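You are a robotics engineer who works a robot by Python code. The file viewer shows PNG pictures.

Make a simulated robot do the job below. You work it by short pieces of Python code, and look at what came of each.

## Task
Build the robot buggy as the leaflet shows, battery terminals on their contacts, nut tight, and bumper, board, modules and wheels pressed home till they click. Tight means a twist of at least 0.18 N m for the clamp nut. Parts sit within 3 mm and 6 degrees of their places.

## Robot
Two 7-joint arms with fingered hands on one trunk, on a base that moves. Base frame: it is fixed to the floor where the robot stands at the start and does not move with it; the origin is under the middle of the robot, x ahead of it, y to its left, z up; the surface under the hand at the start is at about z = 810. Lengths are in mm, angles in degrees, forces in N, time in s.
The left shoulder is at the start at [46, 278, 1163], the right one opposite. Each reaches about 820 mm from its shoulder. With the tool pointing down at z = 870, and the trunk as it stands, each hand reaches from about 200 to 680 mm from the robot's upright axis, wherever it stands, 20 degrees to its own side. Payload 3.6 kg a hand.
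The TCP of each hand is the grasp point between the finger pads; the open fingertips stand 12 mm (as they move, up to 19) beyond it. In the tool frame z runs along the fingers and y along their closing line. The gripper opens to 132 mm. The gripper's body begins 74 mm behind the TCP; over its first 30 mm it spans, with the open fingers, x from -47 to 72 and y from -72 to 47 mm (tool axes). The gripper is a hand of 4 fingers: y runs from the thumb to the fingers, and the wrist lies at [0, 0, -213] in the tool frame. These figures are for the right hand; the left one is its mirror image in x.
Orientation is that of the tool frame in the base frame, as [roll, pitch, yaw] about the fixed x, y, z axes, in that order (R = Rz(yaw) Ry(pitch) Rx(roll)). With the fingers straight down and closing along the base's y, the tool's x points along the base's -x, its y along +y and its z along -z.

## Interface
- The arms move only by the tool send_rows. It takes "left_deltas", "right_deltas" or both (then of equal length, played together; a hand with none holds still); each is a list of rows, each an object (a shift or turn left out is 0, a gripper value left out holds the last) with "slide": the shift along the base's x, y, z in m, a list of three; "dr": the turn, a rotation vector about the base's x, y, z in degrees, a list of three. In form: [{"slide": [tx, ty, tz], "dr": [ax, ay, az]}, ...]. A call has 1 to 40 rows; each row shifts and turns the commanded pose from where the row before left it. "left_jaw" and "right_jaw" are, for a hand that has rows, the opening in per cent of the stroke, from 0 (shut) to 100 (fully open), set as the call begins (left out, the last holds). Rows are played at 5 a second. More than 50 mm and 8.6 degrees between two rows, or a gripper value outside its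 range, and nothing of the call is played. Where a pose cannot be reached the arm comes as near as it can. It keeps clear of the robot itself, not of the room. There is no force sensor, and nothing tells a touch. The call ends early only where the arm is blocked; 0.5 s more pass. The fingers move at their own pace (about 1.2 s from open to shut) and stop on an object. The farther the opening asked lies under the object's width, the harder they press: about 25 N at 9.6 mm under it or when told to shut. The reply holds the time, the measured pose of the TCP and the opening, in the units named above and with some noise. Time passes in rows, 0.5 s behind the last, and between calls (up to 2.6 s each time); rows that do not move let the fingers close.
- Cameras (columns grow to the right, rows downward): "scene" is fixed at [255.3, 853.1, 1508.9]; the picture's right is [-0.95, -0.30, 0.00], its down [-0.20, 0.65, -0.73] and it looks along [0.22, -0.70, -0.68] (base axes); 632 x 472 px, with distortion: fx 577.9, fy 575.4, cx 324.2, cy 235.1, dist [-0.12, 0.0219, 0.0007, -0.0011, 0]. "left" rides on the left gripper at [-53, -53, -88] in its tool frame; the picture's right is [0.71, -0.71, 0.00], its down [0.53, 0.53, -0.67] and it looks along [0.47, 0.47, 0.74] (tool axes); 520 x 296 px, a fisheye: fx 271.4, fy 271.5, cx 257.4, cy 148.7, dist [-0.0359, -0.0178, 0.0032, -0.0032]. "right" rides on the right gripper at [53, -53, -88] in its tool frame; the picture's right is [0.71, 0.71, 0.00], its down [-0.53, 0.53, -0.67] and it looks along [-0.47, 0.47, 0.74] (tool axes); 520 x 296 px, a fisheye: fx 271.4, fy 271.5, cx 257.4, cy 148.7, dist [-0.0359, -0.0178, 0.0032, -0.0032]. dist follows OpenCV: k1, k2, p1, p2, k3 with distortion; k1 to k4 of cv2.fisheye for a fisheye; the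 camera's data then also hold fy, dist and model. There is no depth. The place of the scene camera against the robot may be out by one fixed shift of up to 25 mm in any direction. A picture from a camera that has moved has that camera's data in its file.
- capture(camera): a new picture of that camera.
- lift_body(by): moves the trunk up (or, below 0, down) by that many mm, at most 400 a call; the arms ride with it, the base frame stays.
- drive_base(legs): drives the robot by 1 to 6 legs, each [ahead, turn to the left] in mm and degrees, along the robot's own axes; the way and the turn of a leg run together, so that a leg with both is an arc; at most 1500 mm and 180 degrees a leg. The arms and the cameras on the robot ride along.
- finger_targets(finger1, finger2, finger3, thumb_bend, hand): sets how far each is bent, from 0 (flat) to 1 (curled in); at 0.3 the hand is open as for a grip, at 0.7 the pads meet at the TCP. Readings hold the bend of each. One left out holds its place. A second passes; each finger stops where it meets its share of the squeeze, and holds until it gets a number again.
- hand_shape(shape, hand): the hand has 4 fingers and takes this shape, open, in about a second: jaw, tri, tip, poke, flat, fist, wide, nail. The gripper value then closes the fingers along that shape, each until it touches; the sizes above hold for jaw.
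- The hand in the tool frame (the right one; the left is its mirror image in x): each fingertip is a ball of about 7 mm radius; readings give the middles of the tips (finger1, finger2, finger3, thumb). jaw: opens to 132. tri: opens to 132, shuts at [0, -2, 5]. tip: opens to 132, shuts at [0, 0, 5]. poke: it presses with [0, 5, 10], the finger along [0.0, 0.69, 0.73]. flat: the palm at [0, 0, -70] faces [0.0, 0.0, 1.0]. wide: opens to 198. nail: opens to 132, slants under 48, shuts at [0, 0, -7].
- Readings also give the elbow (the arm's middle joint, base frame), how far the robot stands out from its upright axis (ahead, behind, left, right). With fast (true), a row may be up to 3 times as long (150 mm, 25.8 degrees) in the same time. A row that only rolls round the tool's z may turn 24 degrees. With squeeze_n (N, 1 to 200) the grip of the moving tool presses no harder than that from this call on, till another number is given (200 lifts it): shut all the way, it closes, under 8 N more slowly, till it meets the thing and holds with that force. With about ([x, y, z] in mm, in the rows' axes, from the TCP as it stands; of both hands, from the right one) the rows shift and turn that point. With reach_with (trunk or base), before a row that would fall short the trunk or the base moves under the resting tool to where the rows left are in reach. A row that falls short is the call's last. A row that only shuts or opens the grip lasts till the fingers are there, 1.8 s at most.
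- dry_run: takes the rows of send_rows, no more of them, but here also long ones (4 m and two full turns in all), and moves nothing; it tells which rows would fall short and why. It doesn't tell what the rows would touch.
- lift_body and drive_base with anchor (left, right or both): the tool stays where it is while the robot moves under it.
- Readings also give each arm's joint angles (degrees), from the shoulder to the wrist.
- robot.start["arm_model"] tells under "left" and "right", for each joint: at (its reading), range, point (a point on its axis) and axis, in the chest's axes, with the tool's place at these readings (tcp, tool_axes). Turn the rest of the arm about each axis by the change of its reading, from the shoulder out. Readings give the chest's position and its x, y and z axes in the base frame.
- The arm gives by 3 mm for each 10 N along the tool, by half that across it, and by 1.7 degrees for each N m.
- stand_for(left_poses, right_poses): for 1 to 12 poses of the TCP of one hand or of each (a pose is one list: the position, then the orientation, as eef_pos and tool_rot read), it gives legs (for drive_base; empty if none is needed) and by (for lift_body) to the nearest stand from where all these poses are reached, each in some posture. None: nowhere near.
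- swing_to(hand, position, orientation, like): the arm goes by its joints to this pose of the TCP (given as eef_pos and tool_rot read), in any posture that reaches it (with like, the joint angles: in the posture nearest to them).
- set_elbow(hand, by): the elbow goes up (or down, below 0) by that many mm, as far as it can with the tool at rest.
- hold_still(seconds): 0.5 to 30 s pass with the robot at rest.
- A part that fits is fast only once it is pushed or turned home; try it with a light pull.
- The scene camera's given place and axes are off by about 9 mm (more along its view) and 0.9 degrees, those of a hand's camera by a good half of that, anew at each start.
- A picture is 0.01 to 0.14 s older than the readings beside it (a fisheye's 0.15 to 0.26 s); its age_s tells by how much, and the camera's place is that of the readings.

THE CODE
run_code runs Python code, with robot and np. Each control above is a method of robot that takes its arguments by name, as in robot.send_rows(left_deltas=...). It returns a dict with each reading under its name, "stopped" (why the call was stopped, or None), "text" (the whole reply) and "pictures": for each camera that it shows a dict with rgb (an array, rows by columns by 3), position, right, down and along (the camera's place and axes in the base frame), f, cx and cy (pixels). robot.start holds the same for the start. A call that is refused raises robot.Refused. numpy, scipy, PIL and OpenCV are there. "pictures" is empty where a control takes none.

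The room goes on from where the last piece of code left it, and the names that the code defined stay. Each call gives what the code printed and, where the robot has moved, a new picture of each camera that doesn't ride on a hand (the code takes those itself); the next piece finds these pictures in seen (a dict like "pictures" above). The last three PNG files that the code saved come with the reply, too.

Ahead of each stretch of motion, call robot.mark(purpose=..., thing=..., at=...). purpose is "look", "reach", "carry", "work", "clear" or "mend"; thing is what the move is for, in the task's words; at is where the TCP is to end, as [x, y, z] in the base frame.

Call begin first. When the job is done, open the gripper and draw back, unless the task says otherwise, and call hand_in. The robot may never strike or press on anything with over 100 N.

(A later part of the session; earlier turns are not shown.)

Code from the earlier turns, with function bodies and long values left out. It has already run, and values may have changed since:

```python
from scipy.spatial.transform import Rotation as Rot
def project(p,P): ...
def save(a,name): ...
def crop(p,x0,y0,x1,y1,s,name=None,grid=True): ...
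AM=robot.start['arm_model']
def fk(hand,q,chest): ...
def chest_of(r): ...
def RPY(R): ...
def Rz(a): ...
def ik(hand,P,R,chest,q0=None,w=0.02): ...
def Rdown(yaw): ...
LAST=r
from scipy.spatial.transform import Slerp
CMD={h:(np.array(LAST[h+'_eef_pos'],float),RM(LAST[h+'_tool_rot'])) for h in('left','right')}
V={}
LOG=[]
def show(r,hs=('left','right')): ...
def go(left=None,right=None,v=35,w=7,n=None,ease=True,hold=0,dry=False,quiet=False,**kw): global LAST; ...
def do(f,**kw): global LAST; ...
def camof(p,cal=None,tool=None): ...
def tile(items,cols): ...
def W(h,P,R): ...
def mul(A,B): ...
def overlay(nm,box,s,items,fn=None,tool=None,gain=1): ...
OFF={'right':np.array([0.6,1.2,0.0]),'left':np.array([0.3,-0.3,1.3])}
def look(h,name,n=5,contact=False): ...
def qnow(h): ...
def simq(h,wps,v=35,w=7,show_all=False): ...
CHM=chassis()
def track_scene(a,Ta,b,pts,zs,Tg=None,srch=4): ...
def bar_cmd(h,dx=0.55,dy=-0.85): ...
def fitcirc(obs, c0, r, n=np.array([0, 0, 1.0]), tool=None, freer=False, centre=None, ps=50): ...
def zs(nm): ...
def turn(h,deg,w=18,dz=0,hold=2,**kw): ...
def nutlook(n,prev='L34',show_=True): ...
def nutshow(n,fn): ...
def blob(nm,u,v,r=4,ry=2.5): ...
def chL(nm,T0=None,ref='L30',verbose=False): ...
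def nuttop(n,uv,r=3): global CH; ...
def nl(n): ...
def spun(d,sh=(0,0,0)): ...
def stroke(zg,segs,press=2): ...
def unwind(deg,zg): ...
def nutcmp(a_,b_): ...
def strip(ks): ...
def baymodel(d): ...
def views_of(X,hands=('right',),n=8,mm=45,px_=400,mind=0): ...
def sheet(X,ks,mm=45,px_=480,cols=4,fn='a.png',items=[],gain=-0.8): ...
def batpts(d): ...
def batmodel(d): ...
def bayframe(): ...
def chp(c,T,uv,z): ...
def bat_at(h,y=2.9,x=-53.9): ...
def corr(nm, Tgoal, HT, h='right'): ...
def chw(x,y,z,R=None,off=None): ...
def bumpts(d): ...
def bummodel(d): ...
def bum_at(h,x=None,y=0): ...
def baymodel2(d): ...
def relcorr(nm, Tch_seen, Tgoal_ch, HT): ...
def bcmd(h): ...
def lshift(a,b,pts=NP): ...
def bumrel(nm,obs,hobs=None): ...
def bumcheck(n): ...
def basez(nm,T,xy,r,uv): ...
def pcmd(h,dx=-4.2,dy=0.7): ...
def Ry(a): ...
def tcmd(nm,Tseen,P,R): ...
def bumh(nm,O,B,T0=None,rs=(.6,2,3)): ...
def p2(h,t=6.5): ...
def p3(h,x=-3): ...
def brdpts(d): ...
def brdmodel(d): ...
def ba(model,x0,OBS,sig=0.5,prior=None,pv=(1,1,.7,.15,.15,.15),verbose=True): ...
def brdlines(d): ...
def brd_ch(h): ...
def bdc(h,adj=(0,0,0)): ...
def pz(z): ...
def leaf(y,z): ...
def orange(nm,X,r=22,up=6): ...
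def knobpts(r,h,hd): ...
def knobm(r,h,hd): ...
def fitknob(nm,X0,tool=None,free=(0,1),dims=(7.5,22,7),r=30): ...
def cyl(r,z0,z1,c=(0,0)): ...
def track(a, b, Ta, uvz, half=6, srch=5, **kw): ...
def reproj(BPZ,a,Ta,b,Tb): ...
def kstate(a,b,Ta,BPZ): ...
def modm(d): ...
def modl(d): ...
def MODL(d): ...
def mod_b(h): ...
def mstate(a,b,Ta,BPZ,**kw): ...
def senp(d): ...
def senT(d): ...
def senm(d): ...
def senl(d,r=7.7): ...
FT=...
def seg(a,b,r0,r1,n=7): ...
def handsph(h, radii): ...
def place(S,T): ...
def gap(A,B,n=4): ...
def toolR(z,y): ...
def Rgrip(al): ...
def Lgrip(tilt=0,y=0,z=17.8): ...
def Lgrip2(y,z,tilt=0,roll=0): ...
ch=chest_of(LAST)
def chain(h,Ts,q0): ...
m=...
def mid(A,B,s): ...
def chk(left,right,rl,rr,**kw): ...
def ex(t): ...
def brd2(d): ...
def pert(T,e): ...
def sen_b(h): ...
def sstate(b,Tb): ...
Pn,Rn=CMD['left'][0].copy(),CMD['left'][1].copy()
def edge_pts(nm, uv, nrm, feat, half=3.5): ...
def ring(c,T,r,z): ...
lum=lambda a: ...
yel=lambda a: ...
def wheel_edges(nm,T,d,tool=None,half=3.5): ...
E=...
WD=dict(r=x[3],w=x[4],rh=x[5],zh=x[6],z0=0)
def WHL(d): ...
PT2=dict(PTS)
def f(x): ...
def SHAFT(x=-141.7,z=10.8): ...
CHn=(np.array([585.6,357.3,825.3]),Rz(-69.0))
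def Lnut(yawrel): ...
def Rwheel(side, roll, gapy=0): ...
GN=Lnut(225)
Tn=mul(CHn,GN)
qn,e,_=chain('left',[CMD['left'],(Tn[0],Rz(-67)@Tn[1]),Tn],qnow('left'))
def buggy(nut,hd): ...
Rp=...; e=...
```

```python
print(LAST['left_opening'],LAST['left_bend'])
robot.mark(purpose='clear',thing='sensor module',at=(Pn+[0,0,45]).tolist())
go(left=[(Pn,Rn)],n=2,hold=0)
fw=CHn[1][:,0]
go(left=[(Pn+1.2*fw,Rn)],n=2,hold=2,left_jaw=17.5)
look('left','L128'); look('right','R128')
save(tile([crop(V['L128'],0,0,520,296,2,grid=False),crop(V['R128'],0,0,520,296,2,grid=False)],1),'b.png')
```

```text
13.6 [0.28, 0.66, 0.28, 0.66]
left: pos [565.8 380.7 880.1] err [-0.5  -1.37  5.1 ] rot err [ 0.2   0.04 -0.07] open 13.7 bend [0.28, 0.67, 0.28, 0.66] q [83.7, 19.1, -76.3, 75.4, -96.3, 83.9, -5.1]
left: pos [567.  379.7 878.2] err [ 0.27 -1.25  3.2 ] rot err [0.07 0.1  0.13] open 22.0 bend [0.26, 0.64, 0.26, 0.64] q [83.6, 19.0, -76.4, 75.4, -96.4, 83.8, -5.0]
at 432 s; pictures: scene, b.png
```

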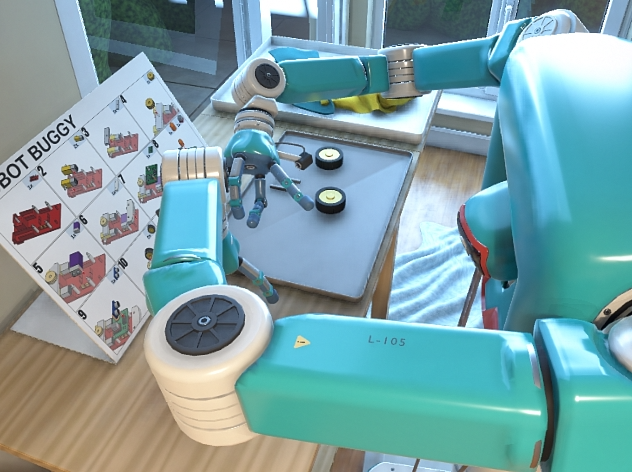

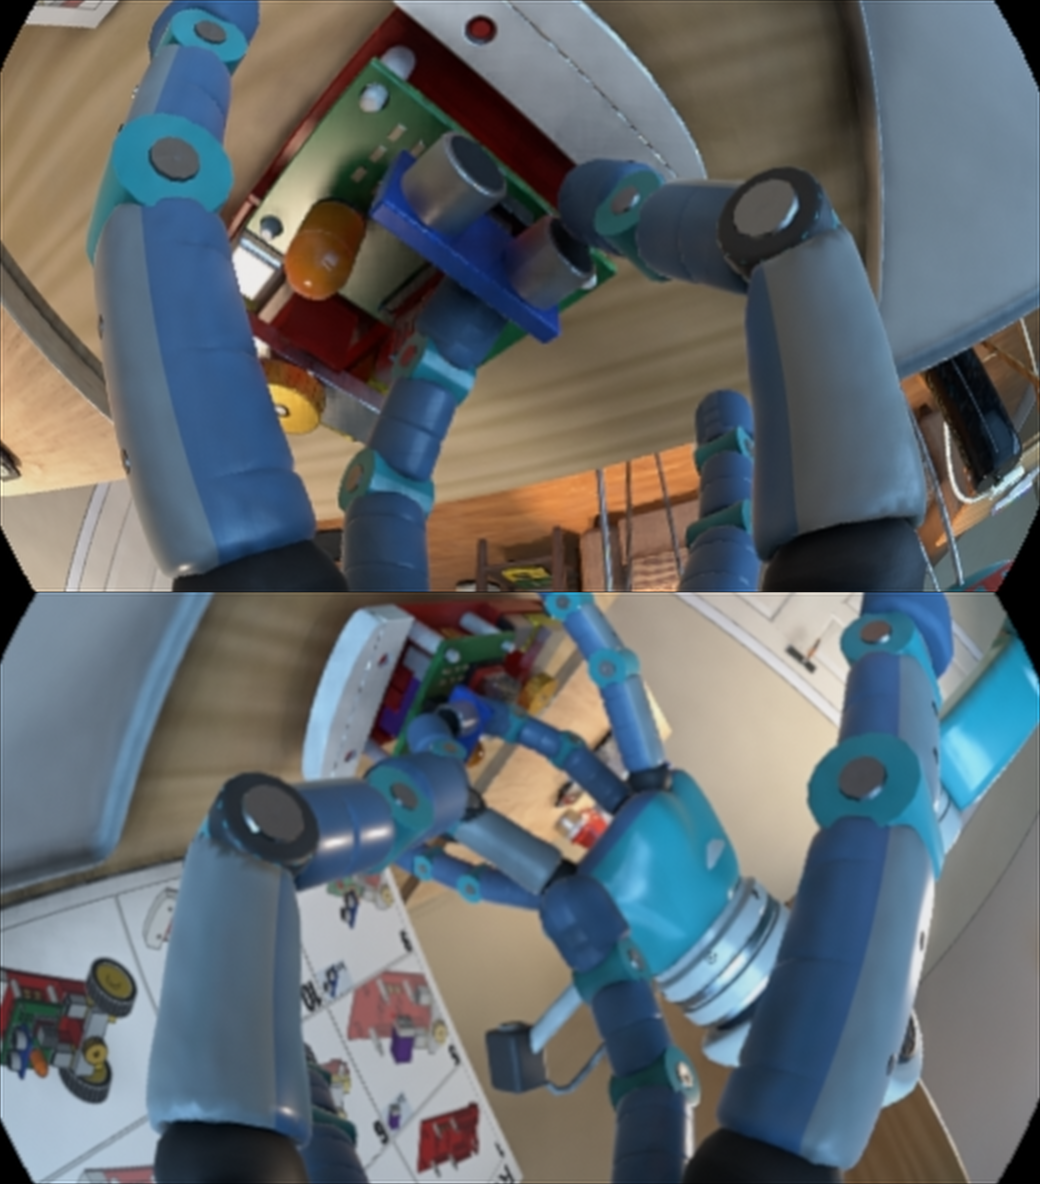

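```python
ch=chest_of(LAST); print(ch); print(np.array(AM['left']['range']).tolist(),np.array(AM['right']['range']).tolist()); print(OFF); print(qnow('left'),qnow('right'))
def marg(h,qs):
    rg=np.array(AM[h]['range']); return np.minimum(qs-rg[:,0],rg[:,1]-qs).min(0)
import time; t0=time.time()
W1=np.array([505,56.2,814.]); W2=np.array([548.7,-71.8,814.])
for yr in (225,135):
  G=Lnut(yr); Tg=mul(CHn,G); T0=CMD['left']
  y0=np.degrees(np.arctan2(T0[1][1,1],T0[1][0,1]))-90
  y1=yr-69
  pre=[T0,(T0[0]+[0,0,45],T0[1]),((T0[0]+Tg[0])/2+[0,0,50],Rdown((y0+y1)/2)),(Tg[0]+[0,0,40],Tg[1]),Tg]
  qg,w,qs=chain('left',pre,qnow('left')); print('yawrel',yr,'grip q',qg.round(0),w)
  for nut in [(540,476,950),(540,400,950),(540,400,980),(520,330,950),(560,330,950)]:
    out=[]
    for hd in (-10,-25,-40,-170,-185):
        Ts=[Tg,(Tg[0]+[0,0,50],Tg[1])]+[(np.array(nut,float),Rdown(yr-69+(hd+69)*s)) for s in (0.33,0.66,1)]
        q,w,qs=chain('left',Ts,qg); out.append((hd,round(w,1),q[[3,4,5,6]].round(0).tolist()))
    print(nut,out)
print(time.time()-t0)
```

```text
(array([ 104.9,  304.3, 1148. ]), array([[ 0.99, -0.16,  0.03],
       [ 0.16,  0.99,  0.  ],
       [-0.03,  0.  ,  1.  ]]))
[[-66.0, 170.0], [-23.0, 147.0], [-147.0, 147.0], [2.0, 144.0], [-164.0, 164.0], [-115.0, 115.0], [-172.0, 172.0]] [[-66.0, 170.0], [-23.0, 147.0], [-147.0, 147.0], [2.0, 144.0], [-164.0, 164.0], [-115.0, 115.0], [-172.0, 172.0]]
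{'right': array([0.6, 1.2, 0. ]), 'left': array([-0.6,  0. ,  0.8])}
[ 83.6  19.  -76.4  75.4 -96.4  83.8  -5. ] [ 45.8  46.3 -38.5  96.2 110.8 -66.  -41.6]
yawrel 225 grip q [  75.   35.  -73.   92. -100.   86.  128.] 0.010631779190358629
(540, 476, 950) [(-10, np.float64(26.4), [89.0, -117.0, 115.0, 172.0]), (-25, np.float64(0.2), [94.0, -99.0, 100.0, 172.0]), (-40, np.float64(0.0), [94.0, -93.0, 93.0, 158.0]), (-170, np.float64(0.0), [94.0, -92.0, 91.0, 28.0]), (-185, np.float64(0.0), [94.0, -92.0, 91.0, 13.0])]
(540, 400, 950) [(-10, np.float64(35.7), [80.0, -123.0, 115.0, 172.0]), (-25, np.float64(0.1), [86.0, -117.0, 114.0, 172.0]), (-40, np.float64(0.0), [87.0, -94.0, 93.0, 163.0]), (-170, np.float64(0.0), [87.0, -92.0, 91.0, 33.0]), (-185, np.float64(0.0), [87.0, -92.0, 91.0, 18.0])]
(540, 400, 980) [(-10, np.float64(42.5), [77.0, -117.0, 115.0, 172.0]), (-25, np.float64(5.0), [85.0, -112.0, 115.0, 172.0]), (-40, np.float64(0.0), [87.0, -91.0, 95.0, 163.0]), (-170, np.float64(0.0), [87.0, -90.0, 95.0, 33.0]), (-185, np.float64(0.0), [87.0, -90.0, 95.0, 18.0])]
(520, 330, 950) [(-10, np.float64(46.9), [72.0, -132.0, 115.0, 172.0]), (-25, np.float64(12.4), [79.0, -122.0, 115.0, 172.0]), (-40, np.float64(0.0), [82.0, -94.0, 93.0, 169.0]), (-170, np.float64(0.0), [82.0, -92.0, 91.0, 39.0]), (-185, np.float64(0.0), [82.0, -92.0, 91.0, 24.0])]
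(560, 330, 950) [(-10, np.float64(19.1), [63.0, -136.0, 115.0, 172.0]), (-25, np.float64(0.2), [70.0, -113.0, 106.0, 172.0]), (-40, np.float64(0.0), [70.0, -94.0, 93.0, 160.0]), (-170, np.float64(0.0), [70.0, -92.0, 91.0, 30.0]), (-185, np.float64(0.0), [70.0, -92.0, 91.0, 15.0])]
yawrel 135 grip q [ 77.  35. -76.  92. -98.  84.  38.] 0.004702285706341169
(540, 476, 950) [(-10, np.float64(0.0), [94.0, -91.0, 91.0, 98.0]), (-25, np.float64(0.0), [94.0, -91.0, 91.0, 83.0]), (-40, np.float64(0.0), [94.0, -91.0, 91.0, 68.0]), (-170, np.float64(0.0), [94.0, -91.0, 90.0, -62.0]), (-185, np.float64(0.0), [94.0, -90.0, 90.0, -77.0])]
(540, 400, 950) [(-10, np.float64(0.0), [87.0, -92.0, 91.0, 103.0]), (-25, np.float64(0.0), [87.0, -92.0, 91.0, 88.0]), (-40, np.float64(0.0), [87.0, -92.0, 91.0, 73.0]), (-170, np.float64(0.0), [87.0, -91.0, 90.0, -57.0]), (-185, np.float64(0.0), [87.0, -91.0, 90.0, -72.0])]
(540, 400, 980) [(-10, np.float64(0.0), [87.0, -89.0, 93.0, 103.0]), (-25, np.float64(0.0), [87.0, -89.0, 93.0, 88.0]), (-40, np.float64(0.0), [87.0, -89.0, 93.0, 73.0]), (-170, np.float64(0.0), [87.0, -89.0, 93.0, -57.0]), (-185, np.float64(0.0), [87.0, -89.0, 93.0, -72.0])]
(520, 330, 950) [(-10, np.float64(0.0), [82.0, -92.0, 92.0, 109.0]), (-25, np.float64(0.0), [82.0, -92.0, 91.0, 94.0]), (-40, np.float64(0.0), [82.0, -92.0, 91.0, 79.0]), (-170, np.float64(0.0), [82.0, -91.0, 90.0, -51.0]), (-185, np.float64(0.0), [82.0, -91.0, 90.0, -66.0])]
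(560, 330, 950) [(-10, np.float64(0.0), [70.0, -92.0, 91.0, 100.0]), (-25, np.float64(0.0), [70.0, -92.0, 91.0, 85.0]), (-40, np.float64(0.0), [70.0, -92.0, 91.0, 70.0]), (-170, np.float64(0.0), [70.0, -91.0, 90.0, -60.0]), (-185, np.float64(0.0), [70.0, -91.0, 90.0, -75.0])]
101.02214503288269
at 432 s; pictures: none, as the robot has not moved
```

```python
def raygap(c,p,S):
    best=(1e9,'')
    for k,v in S.items():
        if k in('cam','palm'): continue
        d=p-c; L=np.linalg.norm(d); u=d/L; t=np.clip((v[:,:3]-c)@u,0,L); g=np.linalg.norm(v[:,:3]-(c+t[:,None]*u),axis=1)-v[:,3]
        if g.min()<best[0]: best=(round(g.min(),1),k)
    return best
p=V['L128']
for yr in (0,20,30,45,60,70,90,135,180,200,210,225):
    G=Lnut(yr); c=camof(p,tool=G); S=place(handsph('left',[21]*4),G); o=[]
    for y in (-45.5,-58,-66,45.5,58,66):
        P=np.array([-141.9,y,11]); o.append((y,project(c,P).round().astype(int).tolist(),raygap(c['position'],P,S)))
    print(yr,o)
```

```text
0 [(-45.5, [356, 54], (np.float64(3.8), 'th')), (-58, [375, 39], (np.float64(8.9), 'th')), (-66, [387, 30], (np.float64(11.6), 'th')), (45.5, [227, 155], (np.float64(-5.6), 'f2')), (58, [214, 165], (np.float64(-3.5), 'f2')), (66, [206, 172], (np.float64(-2.2), 'f2'))]
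20 [(-45.5, [360, 84], (np.float64(-4.9), 'th')), (-58, [381, 76], (np.float64(-1.0), 'th')), (-66, [395, 72], (np.float64(1.1), 'th')), (45.5, [203, 142], (np.float64(3.4), 'f1')), (58, [186, 149], (np.float64(-0.4), 'f1')), (66, [175, 153], (np.float64(-2.7), 'f1'))]
30 [(-45.5, [357, 97], (np.float64(-9.2), 'th')), (-58, [379, 93], (np.float64(-5.9), 'th')), (-66, [392, 91], (np.float64(-4.1), 'th')), (45.5, [193, 133], (np.float64(-0.2), 'f1')), (58, [173, 138], (np.float64(-2.8), 'f1')), (66, [162, 141], (np.float64(-5.0), 'f1'))]
45 [(-45.5, [349, 117], (np.float64(-3.9), 'th')), (-58, [370, 117], (np.float64(-7.4), 'th')), (-66, [382, 118], (np.float64(-9.1), 'th')), (45.5, [180, 117], (np.float64(-5.8), 'f1')), (58, [159, 117], (np.float64(-9.3), 'f1')), (66, [146, 118], (np.float64(-10.1), 'f1'))]
60 [(-45.5, [337, 133], (np.float64(2.2), 'th')), (-58, [355, 137], (np.float64(-0.3), 'th')), (-66, [366, 140], (np.float64(-1.7), 'th')), (45.5, [172, 97], (np.float64(-8.2), 'f1')), (58, [150, 93], (np.float64(-5.0), 'f1')), (66, [136, 91], (np.float64(-3.3), 'f1'))]
70 [(-45.5, [326, 142], (np.float64(4.9), 'f3')), (-58, [343, 148], (np.float64(4.2), 'th')), (-66, [353, 153], (np.float64(1.9), 'th')), (45.5, [170, 83], (np.float64(-4.2), 'f1')), (58, [148, 76], (np.float64(-0.4), 'f1')), (66, [134, 71], (np.float64(1.4), 'f1'))]
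90 [(-45.5, [302, 155], (np.float64(-5.8), 'f3')), (-58, [315, 165], (np.float64(-4.8), 'f3')), (-66, [322, 171], (np.float64(-3.9), 'f3')), (45.5, [175, 54], (np.float64(4.0), 'f1')), (58, [155, 38], (np.float64(8.7), 'f1')), (66, [142, 29], (np.float64(10.8), 'f1'))]
135 [(-45.5, [241, 159], (np.float64(-2.7), 'f2')), (-58, [242, 173], (np.float64(-0.0), 'f2')), (-66, [242, 182], (np.float64(1.7), 'f2')), (45.5, [233, 1], (np.float64(22.0), 'f1')), (58, [232, -26], (np.float64(27.6), 'f1')), (66, [232, -43], (np.float64(30.3), 'f1'))]
180 [(-45.5, [188, 128], (np.float64(-1.9), 'f1')), (-58, [176, 141], (np.float64(-2.0), 'f1')), (-66, [169, 148], (np.float64(-3.9), 'f1')), (45.5, [318, 10], (np.float64(18.7), 'th')), (58, [340, -6], (np.float64(22.2), 'th')), (66, [353, -16], (np.float64(23.8), 'th'))]
200 [(-45.5, [175, 105], (np.float64(-9.5), 'f1')), (-58, [157, 114], (np.float64(-10.2), 'f1')), (-66, [147, 119], (np.float64(-10.3), 'f1')), (45.5, [345, 34], (np.float64(10.1), 'th')), (58, [369, 26], (np.float64(12.6), 'th')), (66, [383, 22], (np.float64(13.8), 'th'))]
210 [(-45.5, [171, 91], (np.float64(-6.4), 'f1')), (-58, [151, 98], (np.float64(-6.1), 'f1')), (-66, [139, 102], (np.float64(-6.0), 'f1')), (45.5, [353, 48], (np.float64(5.8), 'th')), (58, [377, 44], (np.float64(7.6), 'th')), (66, [391, 42], (np.float64(8.6), 'th'))]
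225 [(-45.5, [171, 69], (np.float64(-0.3), 'f1')), (-58, [148, 71], (np.float64(0.7), 'f1')), (-66, [134, 73], (np.float64(1.0), 'f1')), (45.5, [359, 70], (np.float64(-0.7), 'th')), (58, [381, 72], (np.float64(0.2), 'th')), (66, [395, 73], (np.float64(0.7), 'th'))]
at 432 s; pictures: none, as the robot has not moved
```

```python
for yr in list(range(0,25,5))+list(range(62,90,3))+list(range(219,240,3)):
    G=Lnut(yr); c=camof(p,tool=G); S=place(handsph('left',[21]*4),G); o=[]
    for y in (-47,-58,47,58):
        P=np.array([-141.9,y,11]); g=raygap(c['position'],P,S); o.append((y,project(c,P).round().astype(int).tolist(),float(g[0]),g[1]))
    print(yr,o)
print([k for k in V if k[0]=='L'][:60])
print(FT)
```

```text
0 [(-47, [358, 53], 4.5, 'th'), (-58, [375, 39], 8.9, 'th'), (47, [225, 156], -5.5, 'f2'), (58, [214, 165], -3.5, 'f2')]
5 [(-47, [360, 60], 2.2, 'th'), (-58, [378, 49], 6.4, 'th'), (47, [219, 154], -2.4, 'f2'), (58, [206, 162], 0.0, 'f2')]
10 [(-47, [362, 68], 0.0, 'th'), (-58, [380, 58], 3.9, 'th'), (47, [213, 150], 0.8, 'f2'), (58, [199, 158], 1.9, 'f1')]
15 [(-47, [362, 75], -2.2, 'th'), (-58, [381, 67], 1.5, 'th'), (47, [207, 147], 3.9, 'f2'), (58, [192, 154], 1.0, 'f1')]
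20 [(-47, [362, 83], -4.4, 'th'), (-58, [381, 76], -1.0, 'th'), (47, [201, 143], 3.0, 'f1'), (58, [186, 149], -0.4, 'f1')]
62 [(-47, [337, 135], 2.7, 'th'), (-58, [353, 140], 0.6, 'th'), (47, [169, 94], -6.9, 'f1'), (58, [149, 90], -4.1, 'f1')]
65 [(-47, [334, 138], 3.9, 'th'), (-58, [349, 143], 2.0, 'th'), (47, [168, 90], -5.7, 'f1'), (58, [149, 85], -2.7, 'f1')]
68 [(-47, [331, 141], 5.1, 'th'), (-58, [346, 146], 3.3, 'th'), (47, [168, 85], -4.5, 'f1'), (58, [148, 79], -1.4, 'f1')]
71 [(-47, [327, 143], 4.8, 'f3'), (-58, [342, 149], 4.5, 'th'), (47, [168, 81], -3.3, 'f1'), (58, [148, 74], 0.0, 'f1')]
74 [(-47, [324, 146], 2.9, 'f3'), (-58, [338, 152], 5.2, 'th'), (47, [168, 76], -2.1, 'f1'), (58, [148, 68], 1.4, 'f1')]
77 [(-47, [320, 148], 1.1, 'f3'), (-58, [334, 155], 4.1, 'f3'), (47, [168, 72], -0.8, 'f1'), (58, [149, 63], 2.8, 'f1')]
80 [(-47, [317, 150], -0.8, 'f3'), (-58, [330, 158], 2.0, 'f3'), (47, [169, 67], 0.4, 'f1'), (58, [150, 57], 4.1, 'f1')]
83 [(-47, [313, 152], -2.7, 'f3'), (-58, [325, 160], -0.2, 'f3'), (47, [170, 62], 1.7, 'f1'), (58, [151, 51], 5.5, 'f1')]
86 [(-47, [309, 154], -4.5, 'f3'), (-58, [321, 162], -2.2, 'f3'), (47, [171, 58], 2.9, 'f1'), (58, [152, 46], 6.9, 'f1')]
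89 [(-47, [305, 155], -6.2, 'f3'), (-58, [316, 164], -4.1, 'f3'), (47, [172, 53], 4.2, 'f1'), (58, [154, 40], 8.3, 'f1')]
219 [(-47, [168, 79], -2.7, 'f1'), (-58, [148, 82], -2.1, 'f1'), (47, [360, 61], 2.0, 'th'), (58, [381, 61], 3.2, 'th')]
222 [(-47, [168, 74], -1.4, 'f1'), (-58, [148, 77], -0.7, 'f1'), (47, [361, 65], 0.7, 'th'), (58, [381, 66], 1.7, 'th')]
225 [(-47, [168, 69], -0.2, 'f1'), (-58, [148, 71], 0.7, 'f1'), (47, [362, 70], -0.6, 'th'), (58, [381, 72], 0.2, 'th')]
228 [(-47, [169, 65], 1.1, 'f1'), (-58, [148, 66], 2.0, 'f1'), (47, [362, 74], -2.0, 'th'), (58, [381, 77], -1.3, 'th')]
231 [(-47, [170, 60], 2.3, 'f1'), (-58, [149, 60], 3.4, 'f1'), (47, [362, 79], -3.3, 'th'), (58, [381, 82], -2.7, 'th')]
234 [(-47, [172, 56], 3.6, 'f1'), (-58, [150, 54], 4.8, 'f1'), (47, [362, 83], -4.6, 'th'), (58, [380, 88], -4.2, 'th')]
237 [(-47, [173, 51], 4.8, 'f1'), (-58, [151, 49], 6.2, 'f1'), (47, [362, 88], -5.9, 'th'), (58, [379, 93], -5.7, 'th')]
['L0', 'L1', 'L2', 'L3', 'L3b', 'L7', 'L8', 'L9', 'L10', 'L11', 'L12', 'L13', 'L14', 'L15', 'L16', 'L17', 'L18', 'L19', 'L20', 'L21', 'L22', 'L23', 'L24', 'L25', 'L27', 'L30', 'L31', 'L32', 'L33', 'L34', 'L35', 'L36', 'L37', 'L38', 'L39', 'L40', 'L41', 'L42', 'L43', 'L44', 'L45', 'L46', 'L47', 'L48', 'L49', 'L50', 'L51', 'L52', 'L53', 'L54', 'L55', 'L56', 'L57', 'L58', 'L59', 'L62', 'L63', 'L64', 'L65', 'L66']
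[[  0.07  94.5   -7.    80.   -25.    62.   -46.5 ]
 [  0.3   73.     5.    69.   -18.    59.   -44.5 ]
 [  0.4   56.     6.    60.   -16.    56.   -42.  ]
 [  0.53  34.8    5.3   47.   -13.6   53.   -41.  ]
 [  0.62  21.     5.    35.   -11.7   45.6  -38.3 ]
 [  0.67  11.2    5.    25.7  -11.1   38.3  -37.  ]
 [  0.71   5.5    4.    21.   -11.5   35.   -36.5 ]]
at 432 s; pictures: none, as the robot has not moved
```

```python
GN=Lnut(76)
def chain2(h,Ts,q0,k=3):
    q=q0; T0=Ts[0]; qs=[]; worst=0
    for T1 in Ts[1:]:
        sl=Slerp([0,1],Rot.from_matrix(np.array([T0[1],T1[1]])))
        for s in np.linspace(0,1,k+1)[1:]:
            q,e=ik(h,T0[0]+(T1[0]-T0[0])*s,sl(s).as_matrix(),ch,q,w=0.05); worst=max(worst,e); qs.append(q)
        T0=T1
    return q,worst,np.array(qs)
print('right now',RPY(CMD['right'][1]), 'cam dir',(CMD['right'][1]@np.array([1,-1,0])/2**.5).round(2))
t0=time.time()
for hd,side,roll,Wc in [(-10,-1,90,W1),(-25,-1,90,W1),(-40,-1,90,W1),(-25,-1,45,W1),(-170,1,-90,W2),(-160,1,-90,W2)]:
    D=hd-90*side; cb=D+abs(roll); yaw=cb+135
    Tp=(Wc+[0,0,18.5],Rdown(yaw)); Th=(Tp[0]+[0,0,60],Tp[1])
    qp,w0,qs0=chain2('right',[CMD['right'],Th,Tp],qnow('right'),4)
    print('hd',hd,'roll',roll,'pick yaw',(yaw+180)%360-180,'q',qp.round(0),round(w0,1))
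    for nut in [(540,476,975),(540,420,975),(560,380,975)]:
        B=buggy(nut,hd); T1=mul(B,Rwheel(side,roll,70)); T2=mul(B,Rwheel(side,roll,0))
        q,w,qs=chain2('right',[Tp,Th,T1,T2],qp,4); pts=fk('right',q,ch)[2]
        print('   ',nut,round(w,1),'q',q.round(0),'elbow',pts[3].round(0),'wrist',pts[5].round(0),'margin',marg('right',qs).min().round(0))
print(time.time()-t0)
```

```text
right now [ 122.79  -13.94 -172.94] cam dir [-0.78 -0.48 -0.41]
hd -10 roll 90 pick yaw -55 q [ 44.  69. -55. 122.  72. -85.  34.] 0.0
    (540, 476, 975) 0.1 q [ 25.  22. -41. 106.  82. -24.  -2.] elbow [332. -36. 887.] wrist [478. 208. 943.] margin 15.0
    (540, 420, 975) 0.1 q [ 20.  29. -36. 111.  93. -27.  -9.] elbow [312. -79. 890.] wrist [478. 152. 943.] margin 15.0
    (560, 380, 975) 0.1 q [ 18.  32. -30. 110. 103. -32. -18.] elbow [305. -98. 895.] wrist [498. 112. 943.] margin 17.0
hd -25 roll 90 pick yaw -70 q [ 43.  68. -54. 122.  72. -85.  49.] 0.1
    (540, 476, 975) 0.0 q [ 18.  17. -45. 114.  19. -21.  51.] elbow [292. -19. 863.] wrist [411. 233. 943.] margin 5.0
    (540, 420, 975) 0.0 q [ 14.  26. -42. 121.  29. -19.  46.] elbow [281. -72. 873.] wrist [411. 177. 943.] margin 4.0
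    (560, 380, 975) 0.0 q [ 15.  35. -40. 121.  41. -14.  41.] elbow [ 290. -112.  895.] wrist [431. 137. 943.] margin 6.0
hd -40 roll 90 pick yaw -85 q [ 42.  68. -53. 122.  71. -86.  64.] 0.1
    (540, 476, 975) 5.8 q [ -3.  -8. -39. 115.   7. -27.  29.] elbow [155.  89. 842.] wrist [352. 275. 943.] margin 0.0
    (540, 420, 975) 11.5 q [-20. -23. -25. 122.  39. -43. -17.] elbow [ 80. 151. 874.] wrist [352. 219. 943.] margin 0.0
    (560, 380, 975) 6.6 q [-14. -15. -19. 125.  43. -44. -10.] elbow [106. 112. 853.] wrist [372. 179. 943.] margin 0.0
hd -25 roll 45 pick yaw -115 q [ 39.  66. -49. 122.  70. -89.  93.] 0.1
    (540, 476, 975) 0.0 q [ 17.  16. -44. 114.  23. -22.  91.] elbow [285. -14. 860.] wrist [411. 233. 943.] margin 5.0
    (540, 420, 975) 0.0 q [ 13.  25. -40. 121.  33. -20.  85.] elbow [273. -66. 868.] wrist [411. 177. 943.] margin 4.0
    (560, 380, 975) 0.1 q [ 14.  33. -38. 121.  46. -16.  79.] elbow [ 283. -106.  889.] wrist [431. 137. 943.] margin 7.0
hd -170 roll -90 pick yaw -35 q [ 35.  82. -48. 109.  80. -76. -11.] 0.0
    (540, 476, 975) 0.0 q [ 39.  19. -35.  78. 121. -52. -35.] elbow [396.   4. 927.] wrist [602. 208. 943.] margin 32.0
    (540, 420, 975) 0.0 q [ 35.  27. -33.  84. 125. -55. -36.] elbow [386. -41. 928.] wrist [602. 152. 943.] margin 32.0
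    (560, 380, 975) 0.0 q [ 35.  30. -31.  81. 129. -60. -39.] elbow [389. -60. 937.] wrist [622. 112. 943.] margin 30.0
hd -160 roll -90 pick yaw -25 q [ 35.  82. -48. 109.  80. -76. -21.] 0.0
    (540, 476, 975) 0.1 q [ 47.  15. -35.  62. 127. -67. -43.] elbow [424.  39. 955.] wrist [647. 223. 943.] margin 32.0
    (540, 420, 975) 0.0 q [ 43.  23. -34.  69. 130. -69. -42.] elbow [417.  -8. 950.] wrist [647. 167. 943.] margin 30.0
    (560, 380, 975) 0.0 q [ 44.  26. -32.  65. 133. -75. -44.] elbow [421. -24. 959.] wrist [667. 127. 943.] margin 28.0
21.72402310371399
at 432 s; pictures: none, as the robot has not moved
```

```python
Tg=mul(CHn,GN); print(Tg[0],RPY(Tg[1]))
P0,R0=CMD['left']
Lw=[(P0+[0,0,32],R0),(P0+[-5,18,42],mid((P0,R0),Tg,0.2)[1]),W('left',Tg[0]+[0,0,42],Tg[1])]
Rp=Rdown(-55); Rw=[W('right',W1+[0,0,18.5+42],Rp)]
Pr,Rr=CMD['right']; m=mid(CMD['right'],Rw[0],0.55); Rw=[(m[0]+[0,0,14],m[1])]+Rw
o=chk(Lw,Rw,[95,19,95,19],[95,21,95,21],v=30,w=6.5)
go(left=Lw,right=Rw,v=30,w=6.5,dry=True)
simq('right',Rw,30,6.5); simq('left',Lw,30,6.5)
E=np.array([r['right_elbow'] for r in LOG if 'right_elbow' in r]); print(E[-1],E[:,2].min(), LAST['left_elbow'])
print(fk('right',qnow('right'),ch)[2][3])
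```

```text
[539.82 476.56 868.3 ] [ 180.    0. -173.]
Traceback (most recent call last):
  File "code228", line 3, in <module>
    Lw=[(P0+[0,0,32],R0),(P0+[-5,18,42],mid((P0,R0),Tg,0.2)[1]),W('left',Tg[0]+[0,0,42],Tg[1])]
                                        ~~~^^^^^^^^^^^^^^^^
  File "code198", line 4, in mid
    def mid(A,B,s): return Slerp([0,1],Rot.from_matrix(np.array([A,B])))(s).as_matrix()
                                                       ~~~~~~~~^^^^^^^
ValueError: setting an array element with a sequence. The requested array has an inhomogeneous shape after 3 dimensions. The detected shape was (2, 2, 3) + inhomogeneous part.
at 432 s; pictures: none, as the robot has not moved
```

```python
def midT(A,B,s,dz=0): return (A[0]+(B[0]-A[0])*s+[0,0,dz],mid(A[1],B[1],s))
Lw=[(P0+[0,0,32],R0),(P0+[-5,18,42],mid(R0,Tg[1],0.2)),W('left',Tg[0]+[0,0,42],Tg[1])]
Rp=Rdown(-55); Re=W('right',W1+[0,0,18.5+42],Rp)
Rw=[midT(CMD['right'],Re,0.55,14),Re]
o=chk(Lw,Rw,[95,19,95,19],[95,21,95,21],v=30,w=6.5)
go(left=Lw,right=Rw,v=30,w=6.5,dry=True)
simq('right',Rw,30,6.5); simq('left',Lw,30,6.5)
E=np.array([r['right_elbow'] for r in LOG if 'right_elbow' in r]); print(E[-1],E[:,2].min(), LAST['left_elbow'])
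print(fk('right',qnow('right'),ch)[2][3])
```

```text
rows 15 min gap (47.1, 'palm', 'f2') lowest L 867 lowest R 862
15 rows; every row is in reach
left fingertips at the last pose, as now bent (base frame): [[616.0, 485.0, 909.0], [538.0, 492.0, 908.0], [463.0, 466.0, 909.0], [542.0, 460.0, 907.0]]
right fingertips at the last pose, as now bent (base frame): [[451.0, 134.0, 883.0], [522.0, 69.0, 870.0], [559.0, -21.0, 883.0], [488.0, 45.0, 871.0]]
right end q [ 48.  72. -54. 125.  78. -87.  35.] worst 0.0 min [ 45.  48. -54.  98.  78. -87. -39.] max [ 48.  72. -39. 125. 110. -64.  35.] elbow [ 381. -206. 1109.]
left end q [ 81.  37. -74.  93. -94.  86. -20.] worst 0.0 min [ 81.  19. -76.  75. -96.  84. -20.] max [ 86.  37. -74.  93. -94.  87.  -5.] elbow [ 383.  718. 1144.]
[ 421.  -116.1 1015.9] 961.5 [404.7, 625.0, 1126.4]
[ 421.86 -114.96 1016.39]
at 432 s; pictures: scene
```

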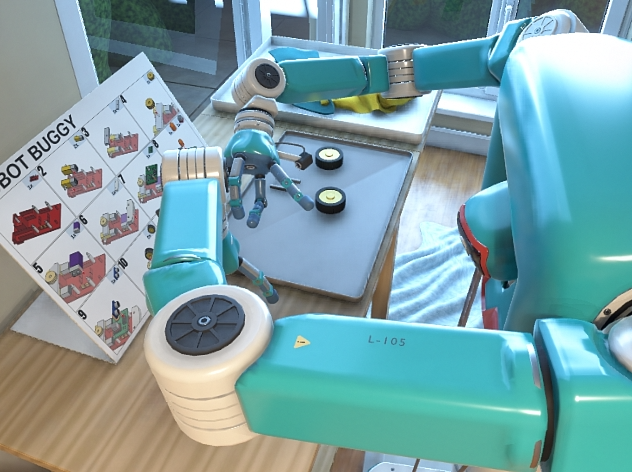

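```python
robot.mark(purpose='reach',thing='first wheel (right hand) and buggy by its nut (left hand)',at=(W1+[0,0,18.5]).tolist())
go(left=Lw,right=Rw,v=30,w=6.5)
do(robot.hand_shape,shape='jaw',hand='left'); do(robot.hand_shape,shape='jaw',hand='right')
show(LAST); print(LAST['right_elbow'],LAST['left_elbow'])
look('left','L129'); look('right','R129'); look('scene','S88')
save(tile([crop(V['L129'],0,0,520,296,3,grid=False),crop(V['R129'],0,0,520,296,3,grid=False)],1),'b.png')
```

```text
left: pos [539.7 476.2 912.1] err [-0.72 -0.36  2.6 ] rot err [-0.01  0.1   0.1 ] open 23.7 bend [0.06, 0.63, 0.06, 0.63] q [81.9, 37.3, -74.2, 93.4, -93.2, 86.6, -19.9]
right: pos [505.5  57.8 875.2] err [1.1 2.8 0.7] rot err [ 0.2  -0.11  0.1 ] open 28.6 bend [0.07, 0.62, 0.06, 0.61] q [50.4, 72.9, -55.6, 125.2, 79.2, -85.9, 35.7]
left: pos [539.7 476.  912.1] err [-0.72 -0.56  2.6 ] rot err [-0.01  0.1   0.1 ] open 130.4 bend [0.3, 0.3, 0.3, 0.31] q [81.9, 37.2, -74.2, 93.3, -93.2, 86.6, -19.8]
right: pos [505.2  57.8 875.4] err [0.8 2.8 0.9] rot err [ 0.2  -0.11  0.1 ] open 124.9 bend [0.3, 0.31, 0.31, 0.33] q [50.4, 72.9, -55.5, 125.2, 79.3, -85.9, 35.6]
[383.4, -205.6, 1115.4] [381.9, 715.4, 1144.6]
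at 438 s; pictures: scene, b.png
```

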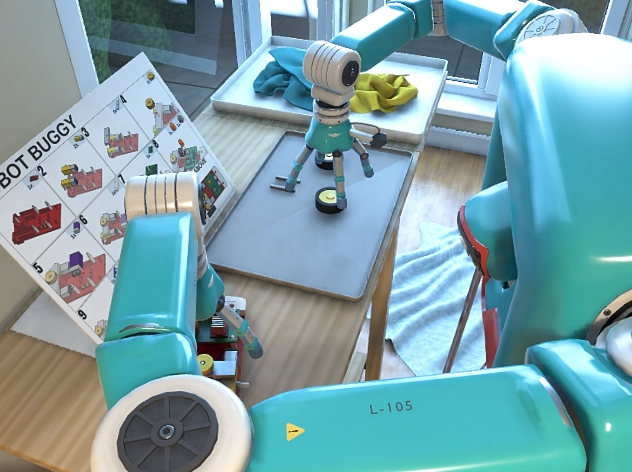

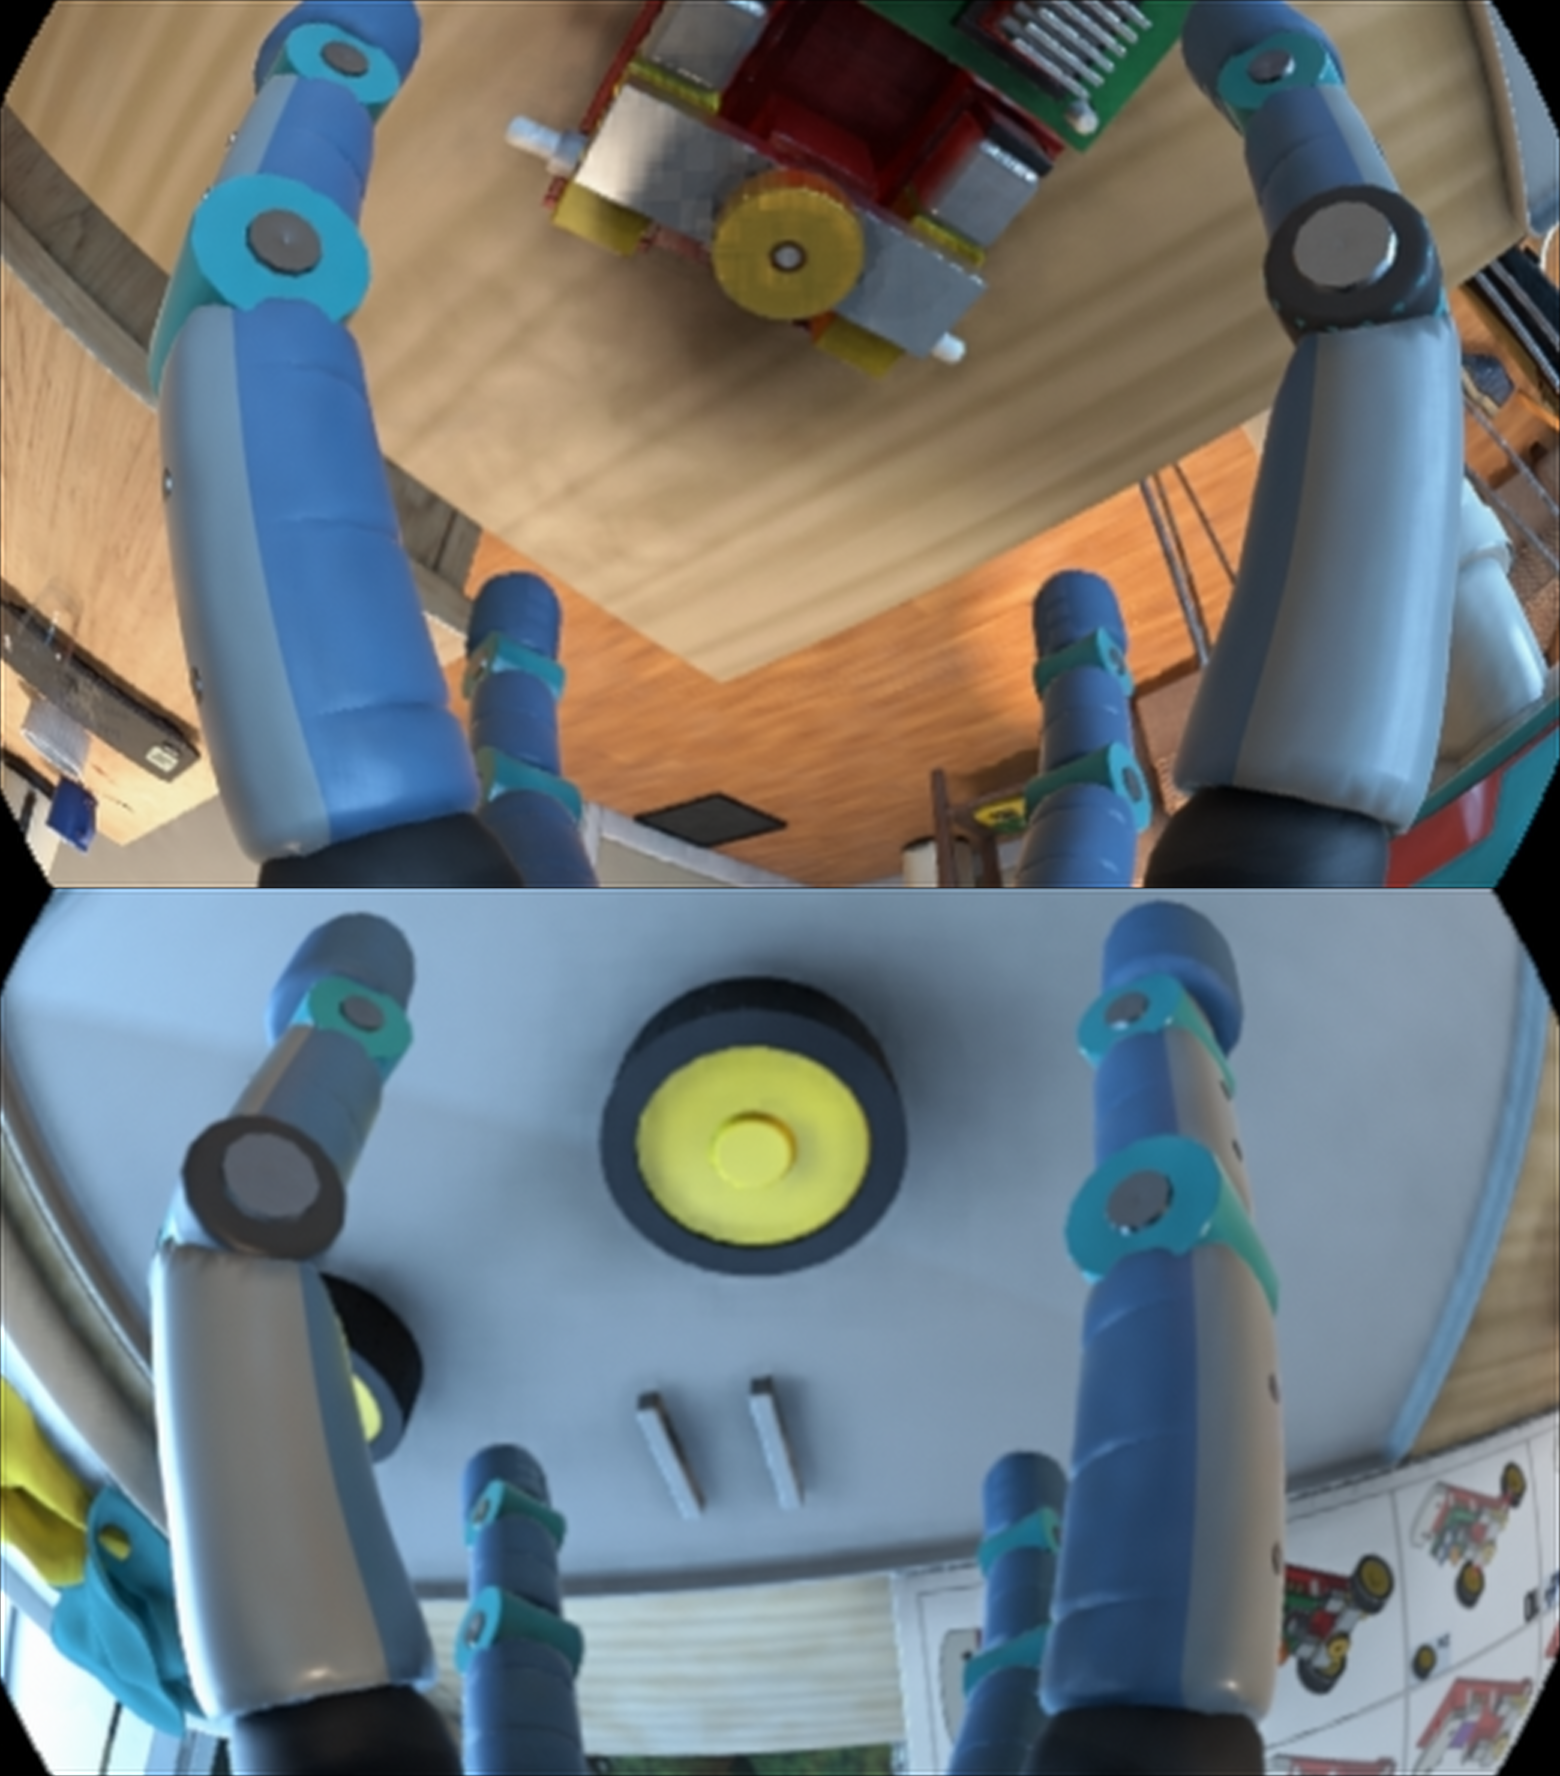

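```python
NUT=[pl+[-127.74,0,0] for pl in cyl(13.5,31,42.4)]
print({k:np.round(v,1).tolist() for k,v in PT2.items()})
a=overlay('L129',(155,0,385,140),7,[(CHn,SHAFT(-141.9,11)+NUT),(CHn,CHM)],gain=-0.8)
b=overlay('R129',(180,15,330,145),7,[((W1,np.eye(3)),WHL(WD))],gain=-0.7)
save(a,'a.png'); save(b,'b.png')
save(overlay('L129',(155,0,385,140),7,[],gain=-0.8),'c.png')
```

```text
{'pFL': [0.0, 44.5, 0.1], 'FL': [-31.6, 33.8, 32.3], 'RL': [-77.3, 33.8, 32.3], 'lfo': [-86.7, 44.4, 11.2], 'lfi': [-86.7, 18.8, 11.2], 'lro': [-156.2, 44.4, 11.2], 'lri': [-156.2, 18.8, 11.2], 'pFR': [0.0, -44.5, 0.1], 'FR': [-31.6, -33.8, 32.3], 'RR': [-77.3, -33.8, 32.3], 'rfo': [-86.7, -44.4, 11.2], 'rfi': [-86.7, -18.8, 11.2], 'rro': [-156.2, -44.4, 11.2], 'rri': [-156.2, -18.8, 11.2], 'stud': [-127.7, -0.0, 41.2], 'lFO': [-89.3, 41.4, 11.2], 'lFI': [-89.3, 21.7, 11.2], 'lRO': [-153.5, 41.4, 11.2], 'lRI': [-153.5, 21.7, 11.2], 'rFO': [-89.3, -41.4, 11.2], 'rFI': [-89.3, -21.7, 11.2], 'rRO': [-153.5, -41.4, 11.2], 'rRI': [-153.5, -21.7, 11.2], 'dL': [-8.5, 25.9, 13.1], 'dR': [-8.5, -25.9, 13.1], 'fl': [-38.5, 11.8, 10.2], 'fr': [-38.5, -11.6, 10.2], 'rl': [-68.7, 11.8, 10.2], 'rr': [-68.7, -11.6, 10.2], 'cf': [-47.2, -28.4, 10.6], 'cr': [-60.0, -28.4, 10.6], 'wf': [-38.6, -28.7, 8.7], 'lr': [-68.3, 28.8, 11.6], 'lf': [-38.6, 28.8, 11.6], 'sFL': [-31.6, 33.8, 24.3], 'sFR': [-31.6, -33.8, 24.3], 'sRL': [-77.3, 33.8, 24.3], 'sRR': [-77.3, -33.8, 24.3], 'A': [-66.2, -21.1, 18.1], 'B': [-40.5, -20.7, 18.1], 'C': [-41.3, 26.5, 18.1], 'D': [-67.0, 26.1, 18.1], 'uhl': [-8.8, 26.1, 14.5], 'uhr': [-8.8, -26.0, 14.5], 'url': [-16.8, 45.6, 14.5], 'urr': [-16.8, -45.4, 14.5], 'urlb': [-16.8, 45.6, 2.0], 'urrb': [-16.8, -45.4, 2.0], 'ufl': [1.8, 45.6, 14.5], 'ufr': [1.8, -45.4, 14.5], 'stud2': [-127.7, 0.0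, 42.2], 'cRR': [-83.4, -39.5, 28.3], 'cRL': [-83.4, 39.5, 28.3], 'cFL': [-26.2, 39.5, 28.3]}
at 438 s; pictures: a.png, b.png, c.png
```

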